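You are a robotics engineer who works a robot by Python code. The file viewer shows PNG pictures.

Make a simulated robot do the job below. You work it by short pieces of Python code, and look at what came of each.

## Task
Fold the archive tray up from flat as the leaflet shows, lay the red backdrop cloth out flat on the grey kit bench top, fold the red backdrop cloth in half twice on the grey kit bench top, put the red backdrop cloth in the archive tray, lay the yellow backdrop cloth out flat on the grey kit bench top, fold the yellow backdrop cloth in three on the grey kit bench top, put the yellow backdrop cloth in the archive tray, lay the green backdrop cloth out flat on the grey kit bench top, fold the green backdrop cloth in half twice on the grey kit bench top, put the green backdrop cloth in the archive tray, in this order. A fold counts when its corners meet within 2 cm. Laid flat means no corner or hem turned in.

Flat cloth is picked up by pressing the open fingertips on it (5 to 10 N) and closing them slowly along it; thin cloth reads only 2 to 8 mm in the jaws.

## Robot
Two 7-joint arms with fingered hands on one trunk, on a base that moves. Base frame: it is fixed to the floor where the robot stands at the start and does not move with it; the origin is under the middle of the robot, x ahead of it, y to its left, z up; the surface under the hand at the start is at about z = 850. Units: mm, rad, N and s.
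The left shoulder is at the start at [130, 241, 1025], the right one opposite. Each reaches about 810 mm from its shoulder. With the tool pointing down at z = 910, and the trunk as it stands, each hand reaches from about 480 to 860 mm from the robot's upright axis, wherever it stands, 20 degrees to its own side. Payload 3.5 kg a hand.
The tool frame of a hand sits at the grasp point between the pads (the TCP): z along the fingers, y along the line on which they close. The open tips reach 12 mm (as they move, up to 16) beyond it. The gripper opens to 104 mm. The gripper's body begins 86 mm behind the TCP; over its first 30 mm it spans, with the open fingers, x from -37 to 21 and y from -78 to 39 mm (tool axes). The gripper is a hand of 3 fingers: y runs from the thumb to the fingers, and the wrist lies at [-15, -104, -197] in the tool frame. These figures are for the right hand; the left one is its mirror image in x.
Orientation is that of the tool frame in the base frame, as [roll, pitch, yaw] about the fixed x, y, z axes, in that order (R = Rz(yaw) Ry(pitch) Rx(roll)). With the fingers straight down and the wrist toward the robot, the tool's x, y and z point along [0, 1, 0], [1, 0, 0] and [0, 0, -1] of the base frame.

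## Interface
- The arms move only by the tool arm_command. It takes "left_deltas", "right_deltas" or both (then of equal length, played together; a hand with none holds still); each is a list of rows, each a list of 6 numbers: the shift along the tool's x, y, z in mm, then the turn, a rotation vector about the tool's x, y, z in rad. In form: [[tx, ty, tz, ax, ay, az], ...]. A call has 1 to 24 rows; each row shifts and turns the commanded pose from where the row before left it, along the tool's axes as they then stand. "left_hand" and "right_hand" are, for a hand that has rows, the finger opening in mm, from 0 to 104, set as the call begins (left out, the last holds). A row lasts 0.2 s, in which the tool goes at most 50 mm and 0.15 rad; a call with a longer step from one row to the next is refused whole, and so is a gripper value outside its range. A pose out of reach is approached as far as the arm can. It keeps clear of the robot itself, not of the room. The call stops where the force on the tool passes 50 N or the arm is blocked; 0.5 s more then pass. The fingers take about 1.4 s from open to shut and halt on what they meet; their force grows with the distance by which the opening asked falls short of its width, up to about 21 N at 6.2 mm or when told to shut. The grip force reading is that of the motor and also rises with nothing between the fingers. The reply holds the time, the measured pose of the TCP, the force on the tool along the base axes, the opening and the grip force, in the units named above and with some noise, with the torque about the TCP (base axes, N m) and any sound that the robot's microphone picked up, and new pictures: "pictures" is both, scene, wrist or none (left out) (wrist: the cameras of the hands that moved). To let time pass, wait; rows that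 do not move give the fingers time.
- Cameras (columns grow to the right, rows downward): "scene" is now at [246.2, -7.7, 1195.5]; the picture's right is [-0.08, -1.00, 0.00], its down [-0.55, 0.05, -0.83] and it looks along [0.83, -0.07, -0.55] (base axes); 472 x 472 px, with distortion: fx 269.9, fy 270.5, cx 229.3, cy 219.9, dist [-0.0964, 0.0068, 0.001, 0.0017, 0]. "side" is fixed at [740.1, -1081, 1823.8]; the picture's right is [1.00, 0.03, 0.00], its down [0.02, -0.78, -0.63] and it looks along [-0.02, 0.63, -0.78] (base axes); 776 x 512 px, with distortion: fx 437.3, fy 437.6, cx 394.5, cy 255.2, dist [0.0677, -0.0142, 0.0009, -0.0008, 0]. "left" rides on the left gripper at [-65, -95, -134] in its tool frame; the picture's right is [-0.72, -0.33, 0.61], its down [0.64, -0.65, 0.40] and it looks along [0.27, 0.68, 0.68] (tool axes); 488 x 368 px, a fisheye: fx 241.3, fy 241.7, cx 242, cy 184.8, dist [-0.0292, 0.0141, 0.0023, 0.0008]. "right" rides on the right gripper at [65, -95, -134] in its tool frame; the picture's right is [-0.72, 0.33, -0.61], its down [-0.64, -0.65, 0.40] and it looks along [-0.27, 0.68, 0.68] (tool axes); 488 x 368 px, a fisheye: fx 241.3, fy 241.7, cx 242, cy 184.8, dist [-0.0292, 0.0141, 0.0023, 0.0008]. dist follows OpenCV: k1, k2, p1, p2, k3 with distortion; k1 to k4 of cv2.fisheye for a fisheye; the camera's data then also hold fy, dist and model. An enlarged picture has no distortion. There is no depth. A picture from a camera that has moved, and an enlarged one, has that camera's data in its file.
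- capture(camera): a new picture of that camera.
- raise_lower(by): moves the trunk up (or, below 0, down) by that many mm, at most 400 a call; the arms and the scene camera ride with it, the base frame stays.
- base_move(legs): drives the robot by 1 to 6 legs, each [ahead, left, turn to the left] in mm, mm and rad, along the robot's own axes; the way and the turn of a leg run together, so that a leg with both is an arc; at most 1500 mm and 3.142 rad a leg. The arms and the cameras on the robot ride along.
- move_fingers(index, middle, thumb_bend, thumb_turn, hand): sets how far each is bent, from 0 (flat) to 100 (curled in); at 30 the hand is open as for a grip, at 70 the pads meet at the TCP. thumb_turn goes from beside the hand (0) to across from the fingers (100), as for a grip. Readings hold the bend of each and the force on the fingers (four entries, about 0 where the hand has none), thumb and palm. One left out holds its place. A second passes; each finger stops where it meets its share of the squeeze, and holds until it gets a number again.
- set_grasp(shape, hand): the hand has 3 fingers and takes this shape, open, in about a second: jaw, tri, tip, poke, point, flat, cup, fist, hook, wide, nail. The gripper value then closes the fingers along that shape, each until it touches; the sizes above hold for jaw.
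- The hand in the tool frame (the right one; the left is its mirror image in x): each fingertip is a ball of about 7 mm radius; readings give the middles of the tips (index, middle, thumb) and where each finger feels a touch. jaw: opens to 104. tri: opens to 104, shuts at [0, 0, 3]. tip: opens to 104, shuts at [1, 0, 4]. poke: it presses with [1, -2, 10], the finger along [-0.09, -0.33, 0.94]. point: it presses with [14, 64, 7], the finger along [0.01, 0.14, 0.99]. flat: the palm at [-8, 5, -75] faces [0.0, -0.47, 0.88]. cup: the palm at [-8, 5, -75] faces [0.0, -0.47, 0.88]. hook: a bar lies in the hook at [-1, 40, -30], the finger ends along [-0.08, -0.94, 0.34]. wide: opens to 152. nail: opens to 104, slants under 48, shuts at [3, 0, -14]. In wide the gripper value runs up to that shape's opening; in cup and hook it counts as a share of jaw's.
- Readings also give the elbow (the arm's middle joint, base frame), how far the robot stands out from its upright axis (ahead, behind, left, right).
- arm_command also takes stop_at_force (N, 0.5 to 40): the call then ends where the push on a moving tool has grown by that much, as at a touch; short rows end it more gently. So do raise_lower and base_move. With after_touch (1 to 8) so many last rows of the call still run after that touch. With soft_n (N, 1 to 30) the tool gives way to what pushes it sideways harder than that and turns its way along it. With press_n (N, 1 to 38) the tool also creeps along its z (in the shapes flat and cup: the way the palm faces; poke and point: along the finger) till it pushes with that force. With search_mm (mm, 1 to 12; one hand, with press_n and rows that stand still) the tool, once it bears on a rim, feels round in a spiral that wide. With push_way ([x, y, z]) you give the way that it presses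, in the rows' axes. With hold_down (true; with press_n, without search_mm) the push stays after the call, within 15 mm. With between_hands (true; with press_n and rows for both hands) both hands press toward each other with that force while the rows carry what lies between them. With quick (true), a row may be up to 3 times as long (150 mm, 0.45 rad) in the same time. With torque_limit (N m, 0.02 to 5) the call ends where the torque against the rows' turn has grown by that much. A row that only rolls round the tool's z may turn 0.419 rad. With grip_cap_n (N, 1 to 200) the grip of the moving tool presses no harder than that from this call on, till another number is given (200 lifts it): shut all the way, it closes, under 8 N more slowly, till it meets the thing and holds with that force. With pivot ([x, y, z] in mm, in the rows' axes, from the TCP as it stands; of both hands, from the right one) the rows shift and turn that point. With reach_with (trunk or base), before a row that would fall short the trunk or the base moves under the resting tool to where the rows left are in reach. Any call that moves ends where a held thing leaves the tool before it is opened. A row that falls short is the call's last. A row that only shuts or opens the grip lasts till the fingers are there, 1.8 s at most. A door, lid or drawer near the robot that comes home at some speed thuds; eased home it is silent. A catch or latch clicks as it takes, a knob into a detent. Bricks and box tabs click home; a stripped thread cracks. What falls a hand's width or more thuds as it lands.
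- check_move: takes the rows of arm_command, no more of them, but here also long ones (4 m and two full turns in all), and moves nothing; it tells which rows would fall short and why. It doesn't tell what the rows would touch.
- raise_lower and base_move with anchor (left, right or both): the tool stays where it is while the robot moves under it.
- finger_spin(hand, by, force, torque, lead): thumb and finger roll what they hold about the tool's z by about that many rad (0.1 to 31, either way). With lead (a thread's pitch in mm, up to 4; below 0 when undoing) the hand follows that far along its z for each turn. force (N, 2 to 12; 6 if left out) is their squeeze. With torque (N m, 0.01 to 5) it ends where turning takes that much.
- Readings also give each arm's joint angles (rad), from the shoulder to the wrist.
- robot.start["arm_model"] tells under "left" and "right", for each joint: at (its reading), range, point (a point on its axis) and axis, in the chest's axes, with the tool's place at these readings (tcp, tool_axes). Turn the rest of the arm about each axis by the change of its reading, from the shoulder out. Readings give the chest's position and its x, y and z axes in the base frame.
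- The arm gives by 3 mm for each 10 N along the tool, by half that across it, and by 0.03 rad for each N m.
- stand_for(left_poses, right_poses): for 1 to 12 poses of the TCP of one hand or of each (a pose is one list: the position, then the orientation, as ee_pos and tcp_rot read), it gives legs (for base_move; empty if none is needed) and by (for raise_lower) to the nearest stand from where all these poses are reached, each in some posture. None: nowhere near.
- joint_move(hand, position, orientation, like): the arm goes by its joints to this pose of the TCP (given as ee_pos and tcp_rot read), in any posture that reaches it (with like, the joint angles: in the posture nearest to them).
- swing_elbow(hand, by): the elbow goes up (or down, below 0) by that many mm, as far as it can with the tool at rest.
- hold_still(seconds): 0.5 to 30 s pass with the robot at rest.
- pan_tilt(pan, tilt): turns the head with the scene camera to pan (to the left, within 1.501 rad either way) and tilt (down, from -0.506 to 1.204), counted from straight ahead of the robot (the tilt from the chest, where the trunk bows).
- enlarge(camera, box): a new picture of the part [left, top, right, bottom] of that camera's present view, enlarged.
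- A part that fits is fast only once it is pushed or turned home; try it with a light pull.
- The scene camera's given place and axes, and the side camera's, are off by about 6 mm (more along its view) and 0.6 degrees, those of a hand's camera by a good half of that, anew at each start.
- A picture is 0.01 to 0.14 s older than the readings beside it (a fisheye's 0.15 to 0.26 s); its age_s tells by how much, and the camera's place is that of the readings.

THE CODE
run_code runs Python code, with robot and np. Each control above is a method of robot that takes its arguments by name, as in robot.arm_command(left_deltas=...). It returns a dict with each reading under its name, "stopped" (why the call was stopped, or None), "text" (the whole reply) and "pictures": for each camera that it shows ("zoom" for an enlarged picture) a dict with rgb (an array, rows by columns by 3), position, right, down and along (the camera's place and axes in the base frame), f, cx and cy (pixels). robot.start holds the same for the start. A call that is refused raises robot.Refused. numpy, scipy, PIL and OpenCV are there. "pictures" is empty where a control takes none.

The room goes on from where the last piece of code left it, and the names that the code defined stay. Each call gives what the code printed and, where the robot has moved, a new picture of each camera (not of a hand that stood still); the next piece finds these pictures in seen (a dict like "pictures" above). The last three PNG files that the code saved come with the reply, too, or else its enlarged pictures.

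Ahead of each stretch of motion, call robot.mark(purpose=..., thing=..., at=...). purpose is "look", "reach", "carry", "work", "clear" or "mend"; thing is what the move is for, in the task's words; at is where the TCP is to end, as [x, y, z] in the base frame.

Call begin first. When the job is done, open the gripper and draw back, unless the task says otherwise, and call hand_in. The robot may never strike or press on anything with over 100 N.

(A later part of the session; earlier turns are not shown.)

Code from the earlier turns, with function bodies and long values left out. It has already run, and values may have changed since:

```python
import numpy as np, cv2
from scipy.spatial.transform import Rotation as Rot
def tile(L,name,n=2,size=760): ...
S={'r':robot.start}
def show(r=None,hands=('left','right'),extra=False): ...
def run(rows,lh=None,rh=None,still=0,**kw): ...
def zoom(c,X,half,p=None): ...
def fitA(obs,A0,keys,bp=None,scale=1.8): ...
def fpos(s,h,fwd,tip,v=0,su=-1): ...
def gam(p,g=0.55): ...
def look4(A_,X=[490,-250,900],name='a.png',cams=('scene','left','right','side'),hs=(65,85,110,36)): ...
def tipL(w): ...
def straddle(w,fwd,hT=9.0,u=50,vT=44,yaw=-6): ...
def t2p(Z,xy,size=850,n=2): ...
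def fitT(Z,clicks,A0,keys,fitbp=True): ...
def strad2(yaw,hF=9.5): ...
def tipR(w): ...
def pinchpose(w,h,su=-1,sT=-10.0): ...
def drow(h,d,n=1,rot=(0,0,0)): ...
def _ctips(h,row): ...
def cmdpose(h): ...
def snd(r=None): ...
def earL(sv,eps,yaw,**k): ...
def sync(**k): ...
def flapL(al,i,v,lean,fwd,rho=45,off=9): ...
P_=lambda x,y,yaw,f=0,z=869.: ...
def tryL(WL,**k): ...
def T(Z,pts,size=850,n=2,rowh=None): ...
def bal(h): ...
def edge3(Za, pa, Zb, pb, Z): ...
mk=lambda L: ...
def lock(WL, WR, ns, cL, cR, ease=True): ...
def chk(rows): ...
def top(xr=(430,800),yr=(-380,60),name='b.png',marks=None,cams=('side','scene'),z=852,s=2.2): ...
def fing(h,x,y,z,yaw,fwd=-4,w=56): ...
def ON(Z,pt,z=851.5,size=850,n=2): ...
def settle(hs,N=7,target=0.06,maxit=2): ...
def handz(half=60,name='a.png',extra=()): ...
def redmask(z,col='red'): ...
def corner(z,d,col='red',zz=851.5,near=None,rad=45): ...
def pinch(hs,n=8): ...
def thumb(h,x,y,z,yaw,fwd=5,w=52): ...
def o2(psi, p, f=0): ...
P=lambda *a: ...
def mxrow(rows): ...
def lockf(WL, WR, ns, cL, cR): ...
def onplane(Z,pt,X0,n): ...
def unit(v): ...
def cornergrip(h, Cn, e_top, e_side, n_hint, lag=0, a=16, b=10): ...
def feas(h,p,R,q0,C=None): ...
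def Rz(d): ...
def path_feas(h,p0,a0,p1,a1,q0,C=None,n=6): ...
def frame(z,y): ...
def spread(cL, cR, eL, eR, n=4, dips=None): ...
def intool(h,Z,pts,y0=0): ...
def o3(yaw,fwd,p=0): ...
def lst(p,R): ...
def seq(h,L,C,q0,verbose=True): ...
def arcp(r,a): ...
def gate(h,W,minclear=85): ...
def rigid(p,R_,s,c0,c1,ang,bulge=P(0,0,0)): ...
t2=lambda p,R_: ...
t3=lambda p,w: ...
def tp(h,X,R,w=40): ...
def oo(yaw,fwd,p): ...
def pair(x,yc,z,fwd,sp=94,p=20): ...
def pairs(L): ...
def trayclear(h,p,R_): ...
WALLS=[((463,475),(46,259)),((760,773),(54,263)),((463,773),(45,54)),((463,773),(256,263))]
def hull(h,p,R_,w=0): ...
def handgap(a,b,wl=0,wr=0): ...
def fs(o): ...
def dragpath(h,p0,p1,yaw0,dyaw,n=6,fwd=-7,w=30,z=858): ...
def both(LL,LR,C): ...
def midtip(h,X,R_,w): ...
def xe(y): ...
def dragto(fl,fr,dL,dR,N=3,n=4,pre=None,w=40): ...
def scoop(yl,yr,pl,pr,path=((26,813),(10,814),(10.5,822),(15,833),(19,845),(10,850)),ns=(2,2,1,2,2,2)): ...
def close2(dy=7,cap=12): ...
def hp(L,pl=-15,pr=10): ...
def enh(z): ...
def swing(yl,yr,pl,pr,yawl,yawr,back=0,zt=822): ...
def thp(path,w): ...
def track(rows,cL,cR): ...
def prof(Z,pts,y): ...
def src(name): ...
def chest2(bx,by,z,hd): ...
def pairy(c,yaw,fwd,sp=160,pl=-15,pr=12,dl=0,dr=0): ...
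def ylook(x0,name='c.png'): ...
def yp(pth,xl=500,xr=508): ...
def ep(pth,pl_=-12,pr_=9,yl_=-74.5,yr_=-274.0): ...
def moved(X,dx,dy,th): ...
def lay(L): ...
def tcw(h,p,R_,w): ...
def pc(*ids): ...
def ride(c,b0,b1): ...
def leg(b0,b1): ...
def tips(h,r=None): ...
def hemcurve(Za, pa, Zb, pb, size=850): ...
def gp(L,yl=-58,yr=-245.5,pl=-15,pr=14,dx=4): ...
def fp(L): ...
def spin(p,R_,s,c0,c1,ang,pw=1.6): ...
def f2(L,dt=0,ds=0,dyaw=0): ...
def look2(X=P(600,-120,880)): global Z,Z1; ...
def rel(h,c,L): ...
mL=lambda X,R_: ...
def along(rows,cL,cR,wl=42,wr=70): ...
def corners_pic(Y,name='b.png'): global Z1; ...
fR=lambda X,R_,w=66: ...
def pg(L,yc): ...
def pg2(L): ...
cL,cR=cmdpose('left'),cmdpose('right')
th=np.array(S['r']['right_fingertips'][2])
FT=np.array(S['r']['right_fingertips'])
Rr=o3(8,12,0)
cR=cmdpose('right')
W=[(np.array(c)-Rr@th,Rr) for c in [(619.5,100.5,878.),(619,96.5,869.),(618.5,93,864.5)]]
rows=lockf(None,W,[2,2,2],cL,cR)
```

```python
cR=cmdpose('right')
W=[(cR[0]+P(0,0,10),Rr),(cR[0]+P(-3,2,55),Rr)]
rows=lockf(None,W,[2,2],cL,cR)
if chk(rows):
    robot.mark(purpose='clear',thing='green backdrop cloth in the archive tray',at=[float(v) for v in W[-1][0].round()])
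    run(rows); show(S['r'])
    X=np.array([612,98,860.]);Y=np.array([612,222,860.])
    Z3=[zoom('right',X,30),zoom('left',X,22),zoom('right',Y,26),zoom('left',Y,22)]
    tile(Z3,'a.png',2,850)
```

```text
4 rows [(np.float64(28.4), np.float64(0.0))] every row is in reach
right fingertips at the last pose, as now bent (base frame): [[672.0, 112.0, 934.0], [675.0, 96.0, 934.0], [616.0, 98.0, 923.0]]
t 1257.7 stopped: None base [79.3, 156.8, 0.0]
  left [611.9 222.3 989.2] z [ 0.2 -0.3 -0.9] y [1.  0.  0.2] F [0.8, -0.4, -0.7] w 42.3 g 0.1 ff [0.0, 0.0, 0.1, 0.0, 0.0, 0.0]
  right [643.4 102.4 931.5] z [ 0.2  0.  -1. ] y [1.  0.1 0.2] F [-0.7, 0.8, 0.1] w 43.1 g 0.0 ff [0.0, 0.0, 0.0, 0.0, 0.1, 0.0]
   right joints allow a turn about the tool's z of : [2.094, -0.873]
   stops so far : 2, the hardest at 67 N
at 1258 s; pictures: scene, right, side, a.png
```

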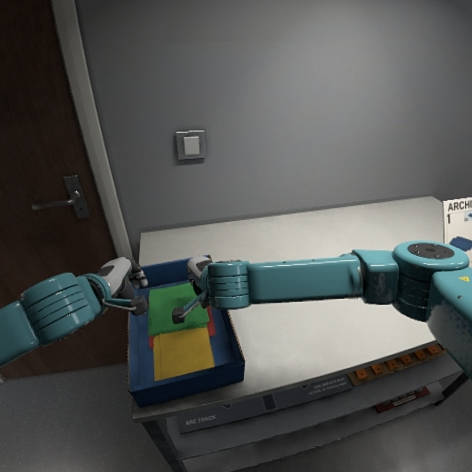

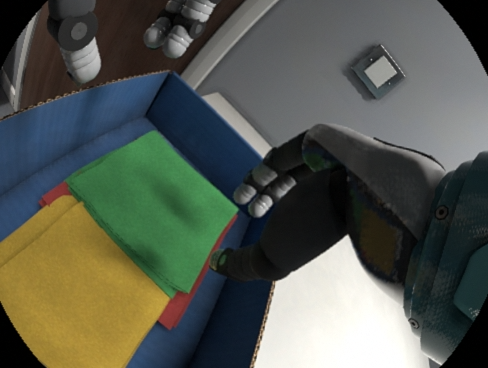

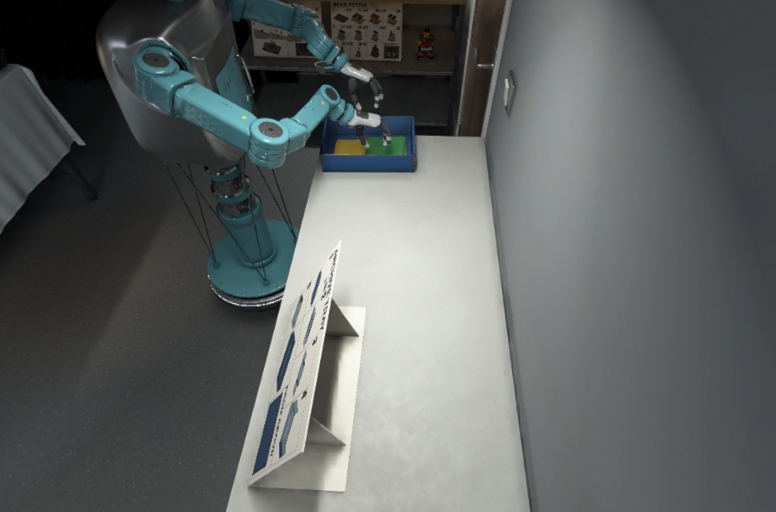

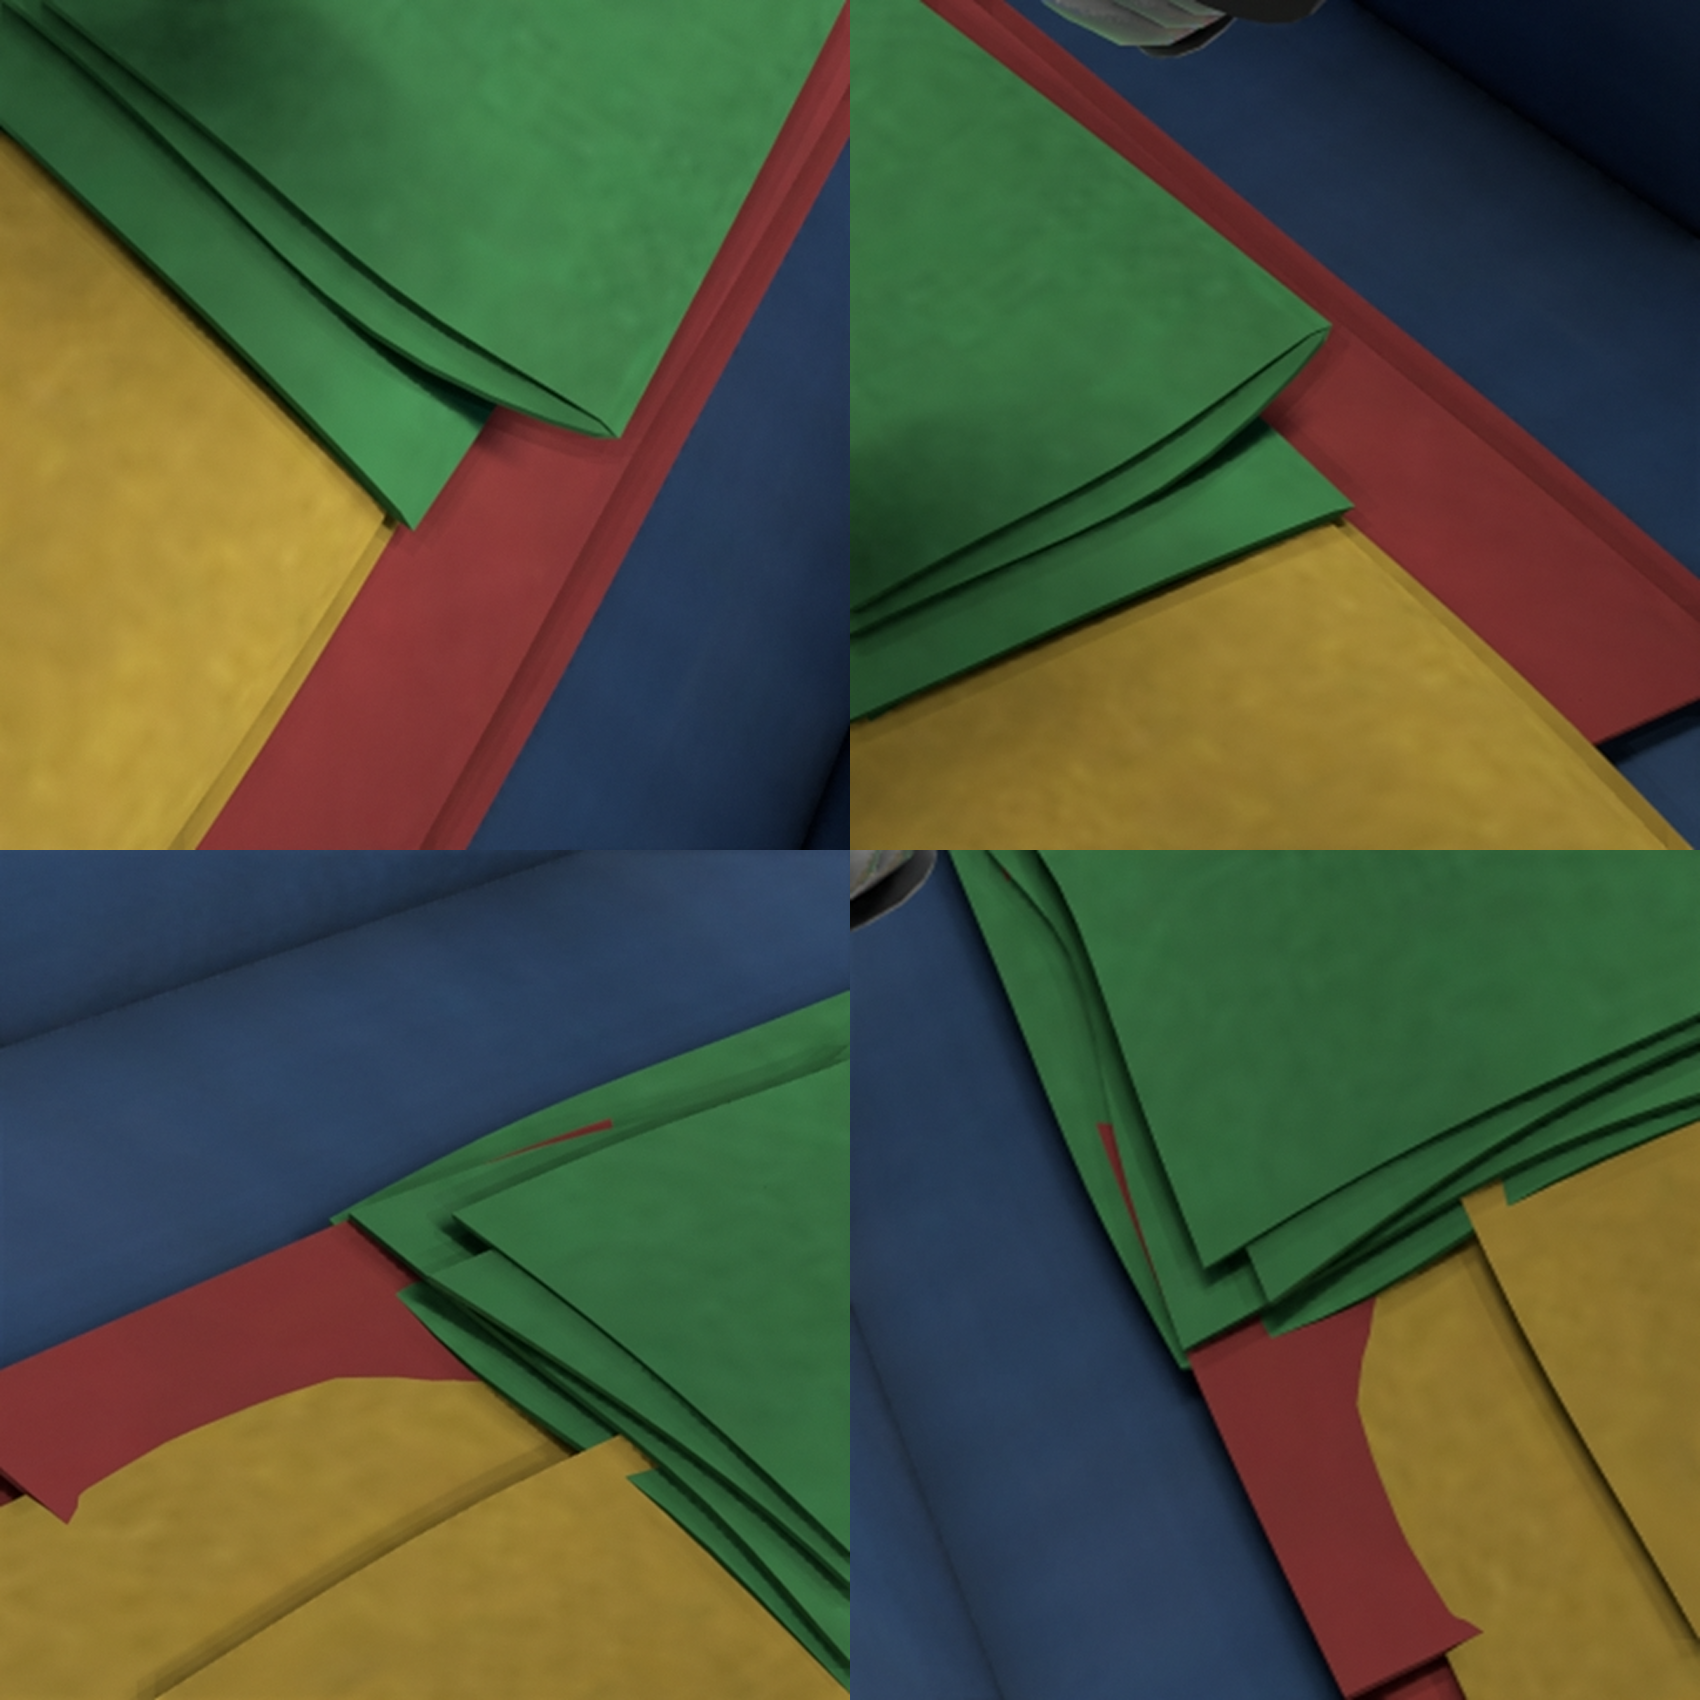

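```python
A=T(Z3,[(620,437),(1331,326)]);B=T(Z3,[(414,529),(1353,507)])
print('fold ends',(A-B).round(1),np.linalg.norm(A-B).round(1))
pts={'top':[(453,1215),(1206,1267)],'ply3':[(412,1286),(1273,1306)],'ply2':[(350,1214),(1186,1349)],'bottom':[(330,1219),(1183,1368)]}
Cg={k:T(Z3,v) for k,v in pts.items()};ks=list(Cg)
print([(ks[i],ks[j],round(float(np.linalg.norm(Cg[ks[i]]-Cg[ks[j]])),1)) for i in range(4) for j in range(i+1,4)])
```

```text
[617.7  84.3 855.3] [0.8 0.8] [[620.9, 82.2], [619.1, 83.0]]
[608.2  91.3 843.7] [0.5 0.5] [[605.2, 93.2], [604.4, 94.3]]
fold ends [ 9.5 -7.  11.6] 16.6
[612.1 226.4 862.3] [0.4 0.4] [[618.8, 231.2], [617.2, 227.7]]
[606.9 223.  861.5] [0. 0.] [[612.3, 227.3], [612.0, 224.0]]
[608.6 230.8 859.5] [0.4 0.4] [[613.6, 234.7], [612.2, 232.0]]
[608.3 231.9 857.7] [0.4 0.4] [[612.3, 235.0], [611.0, 232.9]]
[('top', 'ply3', 6.2), ('top', 'ply2', 6.3), ('top', 'bottom', 8.1), ('ply3', 'ply2', 8.3), ('ply3', 'bottom', 9.8), ('ply2', 'bottom', 2.1)]
at 1258 s; pictures: none, as the robot has not moved
```

```python
cL,cR=cmdpose('left'),cmdpose('right')
WL=[(np.array([592,262,1030.]),o3(2,14,-16)),(np.array([545,335,1075.]),o3(6,18,-16))]
WR=[(np.array([618,78,1000.]),o3(4,14,7)),(np.array([545,-22,1075.]),o3(-6,18,16))]
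rows=lockf(WL,WR,[4,6],cL,cR)
ok=chk(rows) and gate('right',WR) and gate('left',WL)
# clearances along the rows
ps={'left':[cL],'right':[cR]}
for h in ps:
    p,Q=ps[h][0]
    for r_ in rows[h]:
        p=p+Q@np.array(r_[:3]);Q=Q@Rot.from_rotvec(r_[3:]).as_matrix();ps[h].append((p,Q))
cl=[(handgap(a,b,104,104)[0],tcw('left',*a,104)[0],tcw('right',*b,104)[0]) for a,b in zip(ps['left'],ps['right'])]
print(cl)
if ok and min(min(c) for c in cl)>22:
    robot.mark(purpose='clear',thing='archive tray with the three folded backdrop cloths',at=[545.,-22.,1075.])
    run(rows,lh=104,rh=104); show(S['r'])
    X=np.array([620,155,865.])
    Z2=[zoom('side',X,42),zoom('scene',X,85),zoom('scene',np.array([612,98,860.]),20),zoom('scene',np.array([600,215,860.]),20)]
    tile(Z2,'a.png',2,850)
```

```text
10 rows [(np.float64(17.5), np.float64(0.019)), (np.float64(28.8), np.float64(0.039))] every row is in reach
left fingertips at the last pose, as now bent (base frame): [[574.0, 331.0, 1082.0], [574.0, 348.0, 1077.0], [518.0, 332.0, 1063.0]]
right fingertips at the last pose, as now bent (base frame): [[574.0, -17.0, 1082.0], [574.0, -34.0, 1077.0], [518.0, -18.0, 1063.0]]
right [(0.0, 0.0, 0.52, 4.0, 324.0), (0.0, 0.0, 0.05, 4.0, 346.0)]
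left [(0.0, 0.0, 0.34, 4.0, 737.0), (0.0, 0.0, 0.05, 4.0, 810.0)]
[(47.9, 51.9, 29.5), (49.1, 56.6, 30.5), (55.3, 63.0, 34.0), (66.2, 70.5, 41.9), (80.4, 78.7, 52.1), (98.0, 86.8, 63.3), (119.7, 95.7, 75.5), (144.8, 105.1, 88.0), (172.9, 114.9, 101.6), (203.3, 125.0, 116.7), (235.8, 135.4, 133.2)]
t 1260.1 stopped: None base [79.3, 156.8, 0.0]
  left [ 545.   335.4 1074.2] z [ 0.3 -0.2 -0.9] y [0.9 0.1 0.3] F [2.0, 1.0, -0.7] w 95.7 g 0.1 ff [0.0, 0.0, 0.0, 0.0, 0.0, 0.2]
  right [ 545.2  -21.  1076.4] z [ 0.3  0.2 -0.9] y [ 0.9 -0.1  0.3] F [0.1, 0.0, 1.0] w 97.0 g 0.0 ff [0.0, 0.1, 0.0, 0.1, 0.1, 0.0]
   left joints allow a turn about the tool's z of : [4.363, -1.396]
   right joints allow a turn about the tool's z of : [1.396, -0.873]
   stops so far : 2, the hardest at 67 N
at 1265 s; pictures: scene, right, left, side, a.png
```

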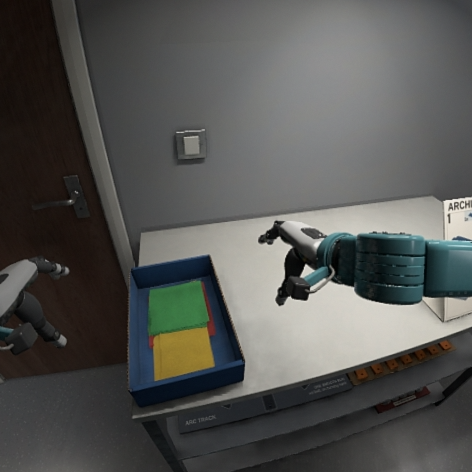

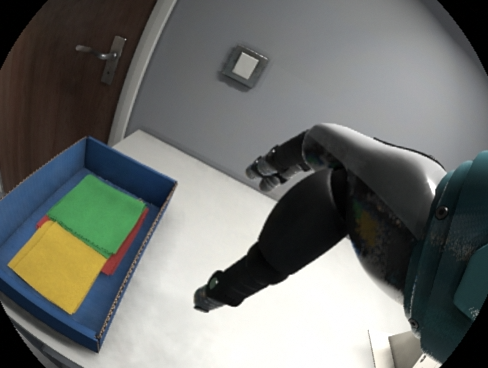

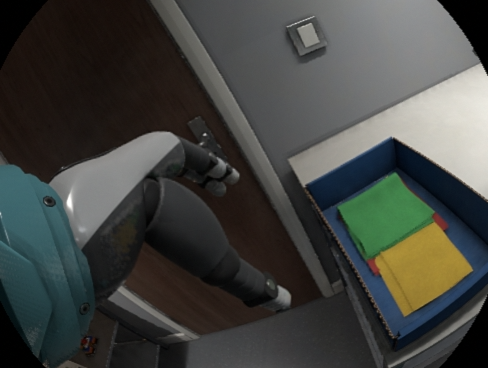

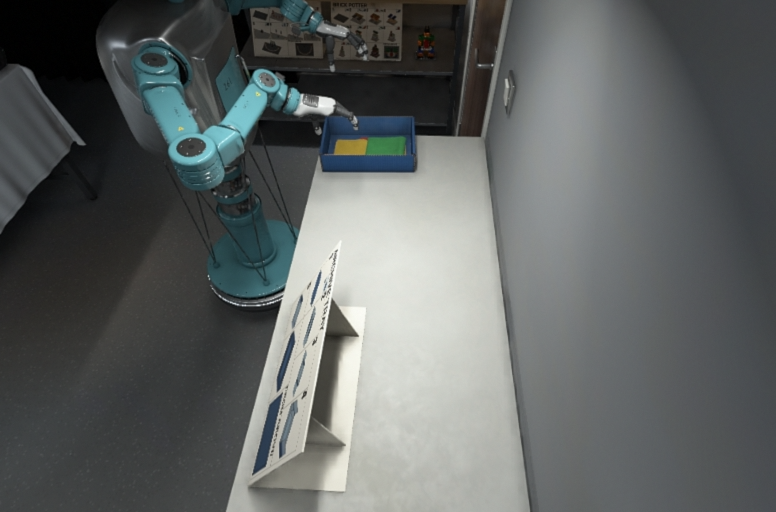

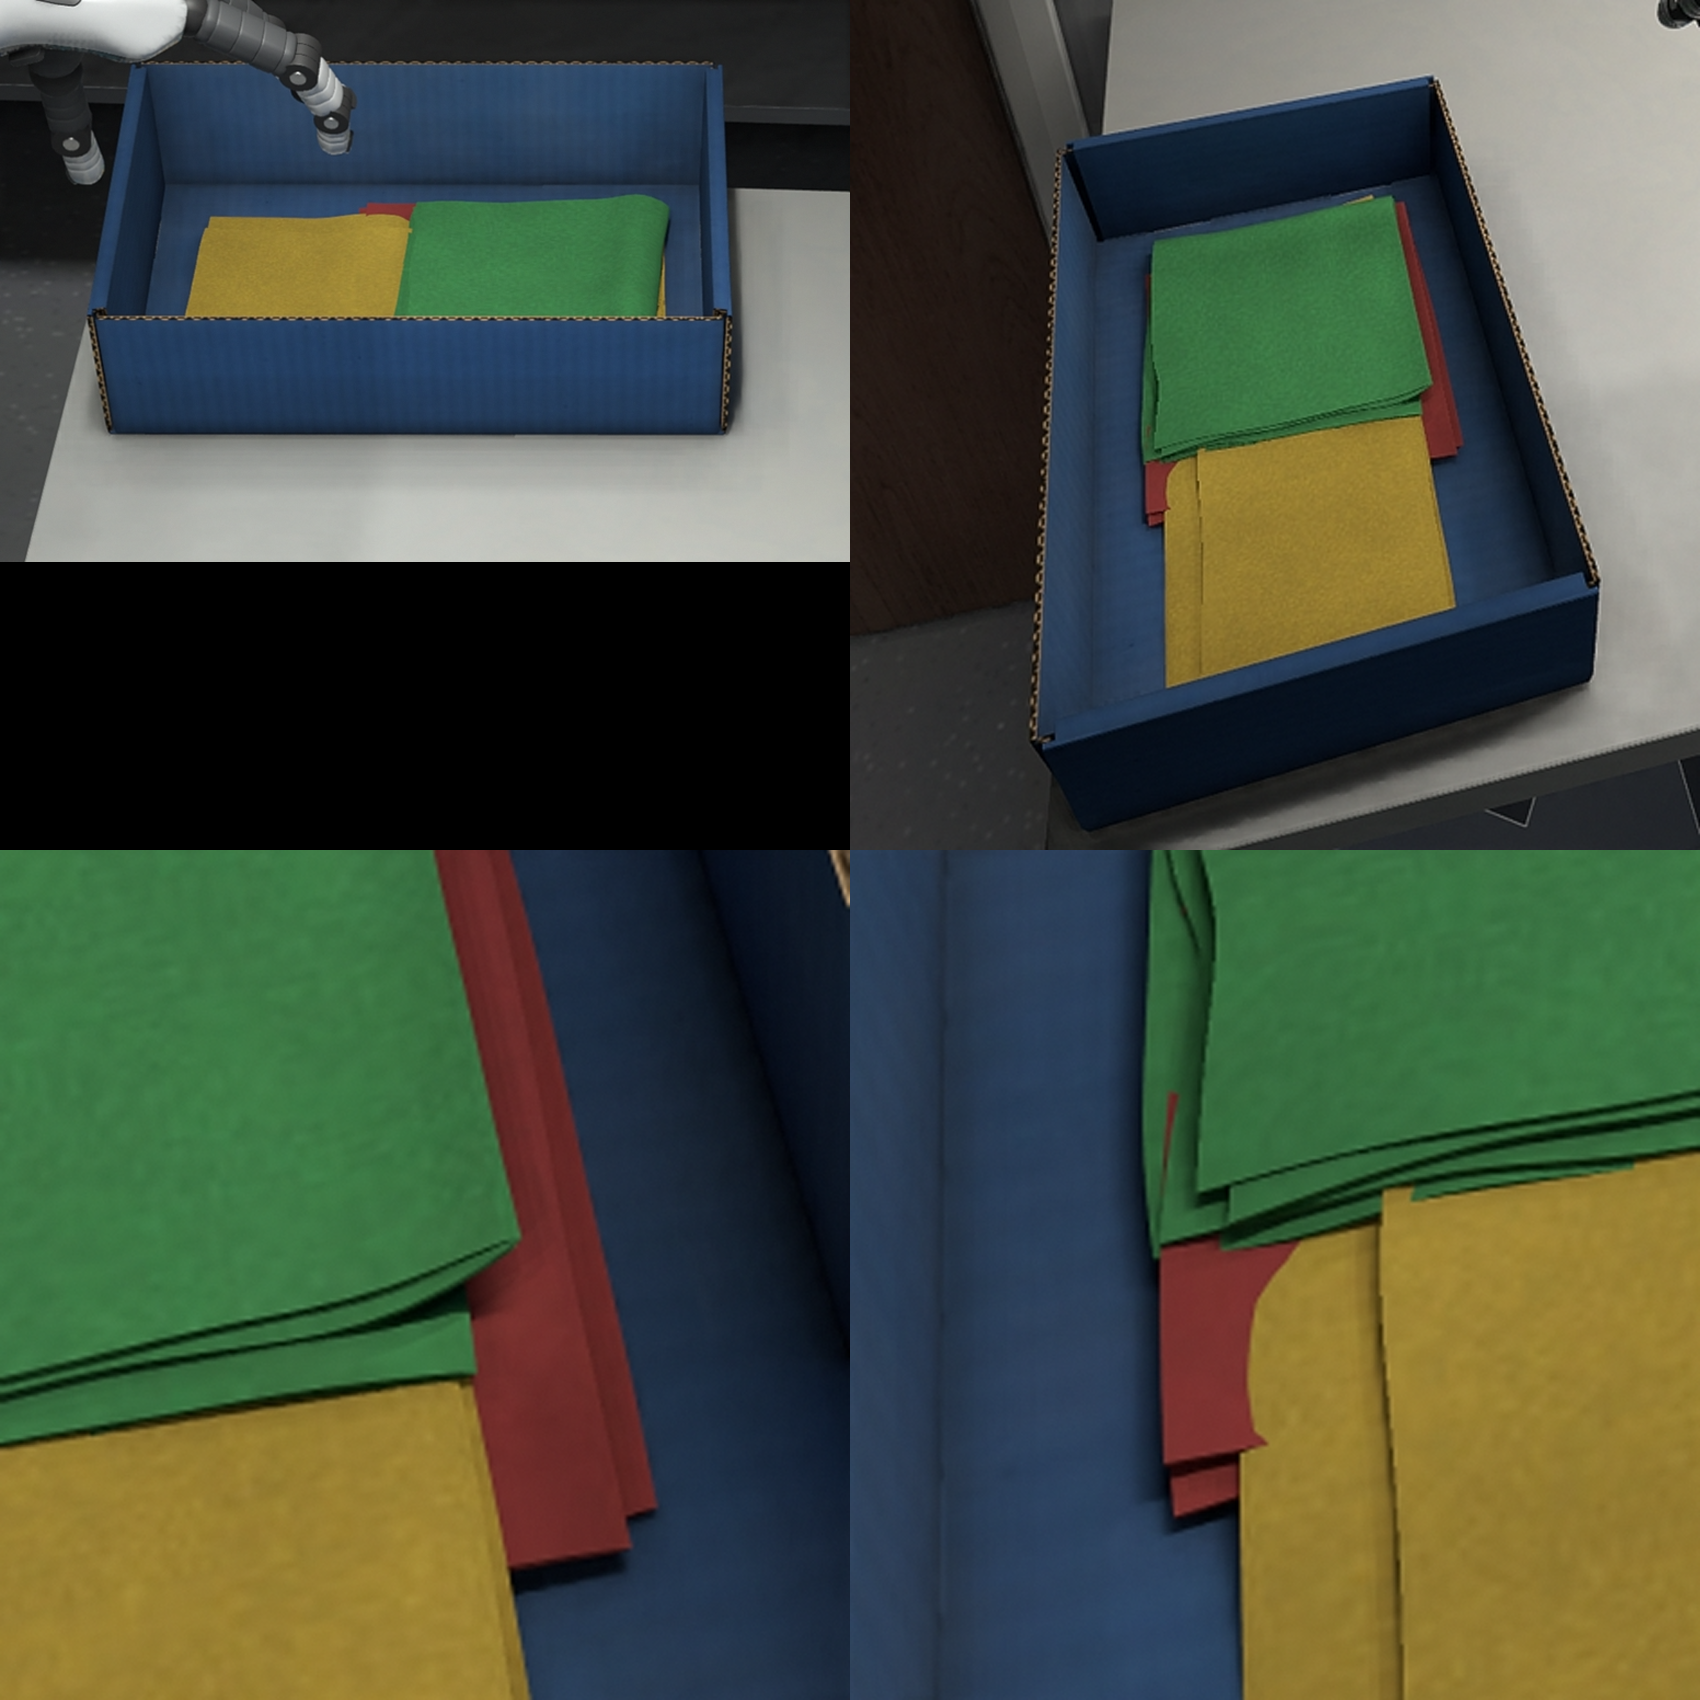

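```python
X=np.array([610,98,860.]);Y=np.array([505,155,857.])
Z4=[zoom('right',X,20),zoom('left',X,18),zoom('right',Y,62),zoom('left',Y,62)]
tile(Z4,'a.png',2,850)
st=robot.start['pictures'];print(list(st))
now=robot.capture(camera='side')['pictures']['side']['rgb']
if 'side' in st: tile([st['side']['rgb'],now],'b.png',1,1100)
```

```text
['scene', 'right', 'left', 'side']
at 1273 s; pictures: a.png, b.png
```

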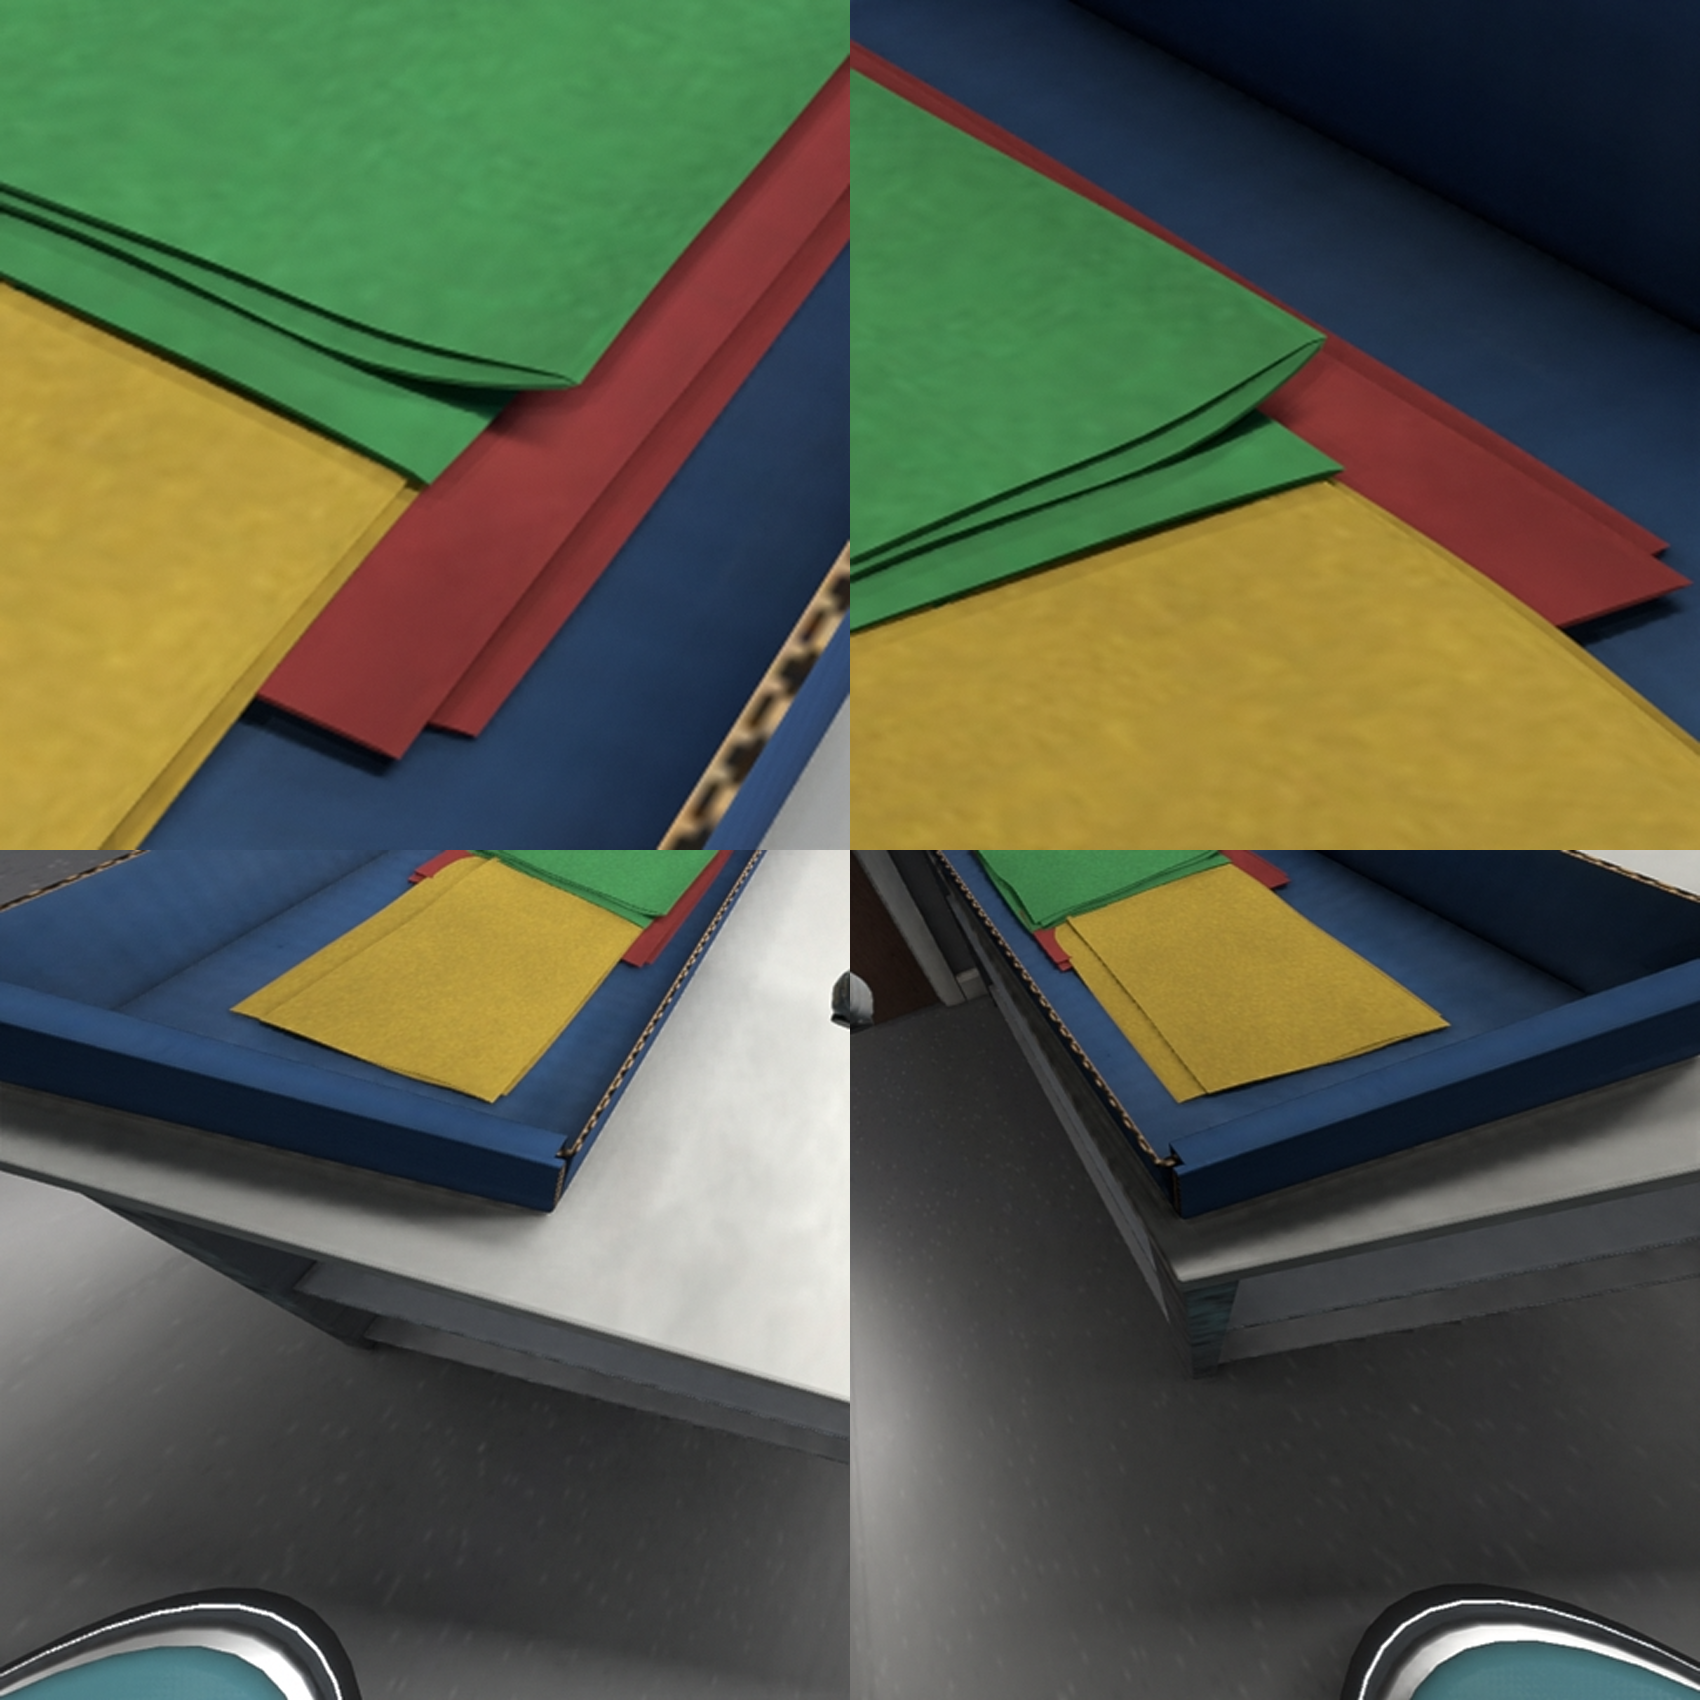

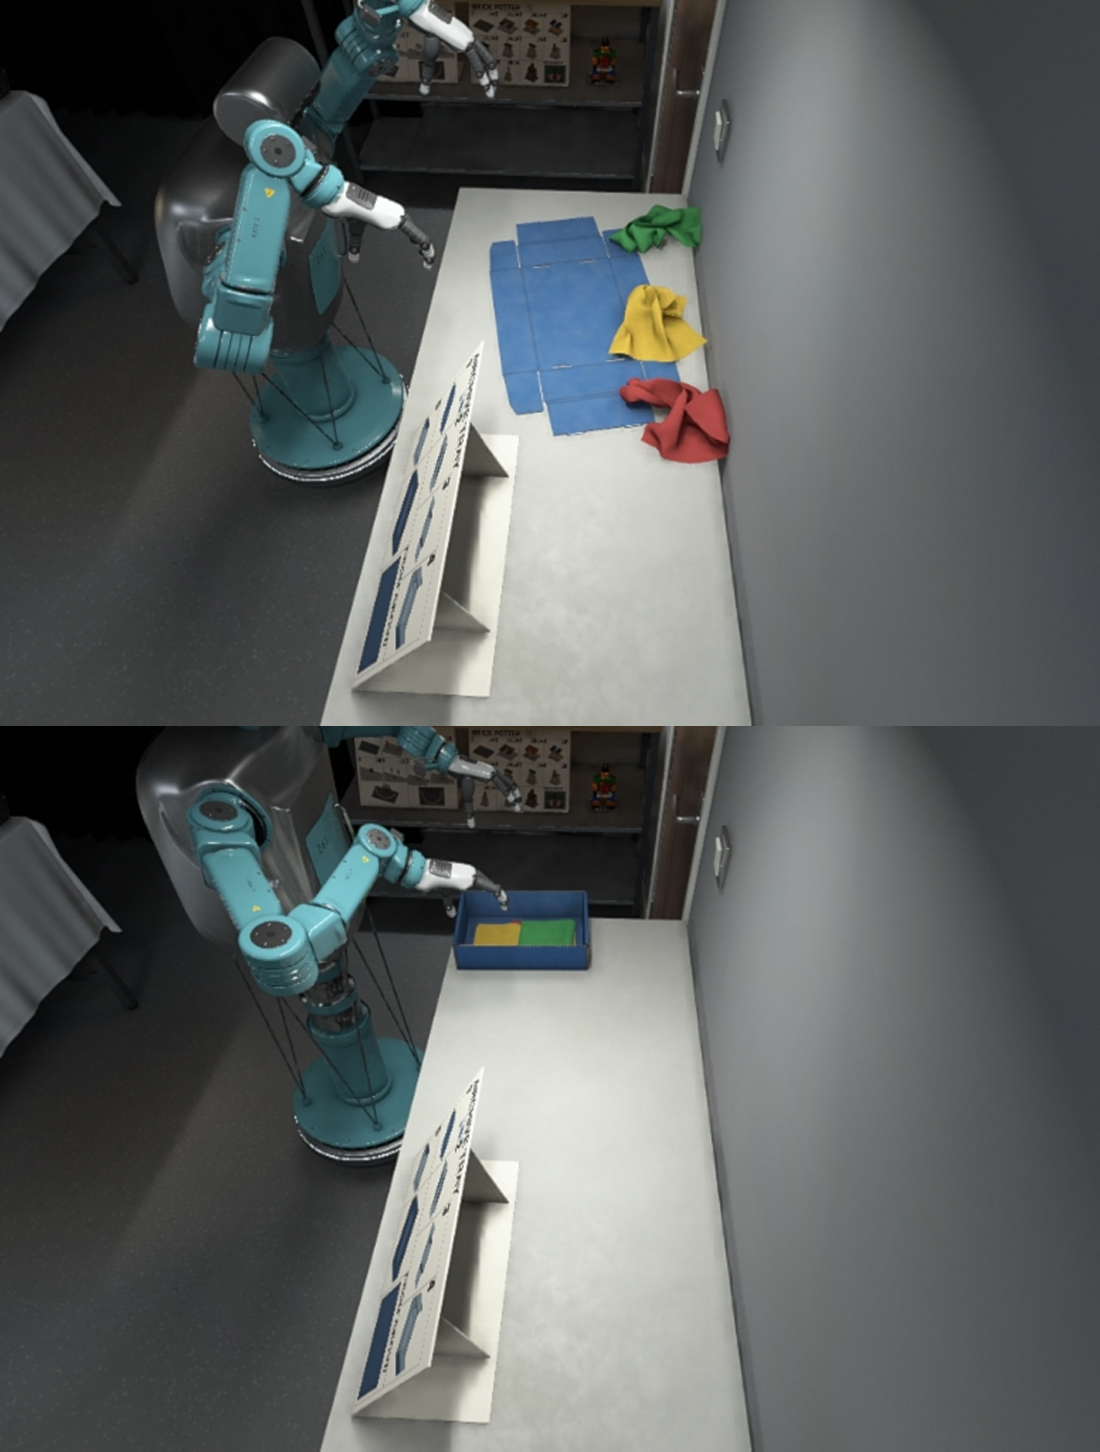

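```python
A=T(Z4,[(581,383),(1326,339)]);B=T(Z4,[(429,487),(1343,469)]);print('green fold ends',np.linalg.norm(A-B).round(1))
A=T(Z4,[(231,1010),(1178,1102)]);B=T(Z4,[(264,1020),(1207,1093)]);print('yellow near left',np.linalg.norm(A-B).round(1))
A=T(Z4,[(493,1101),(1449,1024)]);B=T(Z4,[(503,1097),(1443,1016)]);print('yellow near right',np.linalg.norm(A-B).round(1))
A=T(Z4,[(398,759),(1691,582)]);B=T(Z4,[(474,737),(1669,548)]);print('red near right',np.linalg.norm(A-B).round(1))
```

```text
[611.3  88.9 866.2] [0.4 0.4] [[621.3, 92.2], [620.4, 79.3]]
[601.1  96.3 857.7] [0. 0.] [[605.0, 97.9], [605.0, 92.3]]
green fold ends 15.2
[498.  223.1 853.2] [0.1 0.1] [[498.6, 224.5], [498.5, 222.7]]
[497.6 208.9 854.3] [0.2 0.2] [[498.7, 210.8], [498.3, 208.1]]
yellow near left 14.3
[494.2 102.4 854.6] [0.1 0.1] [[495.0, 103.3], [495.2, 100.3]]
[497.4 100.1 853.4] [0.4 0.4] [[497.6, 100.7], [498.5, 98.7]]
yellow near right 4.1
[577.7  83.3 854.7] [0. 0.] [[579.6, 84.0], [579.6, 81.0]]
[583.4  79.3 851.6] [0.1 0.1] [[583.9, 79.5], [583.6, 78.9]]
red near right 7.6
at 1273 s; pictures: none, as the robot has not moved
```

Request:
hand_in()

```text
Handed in.
```

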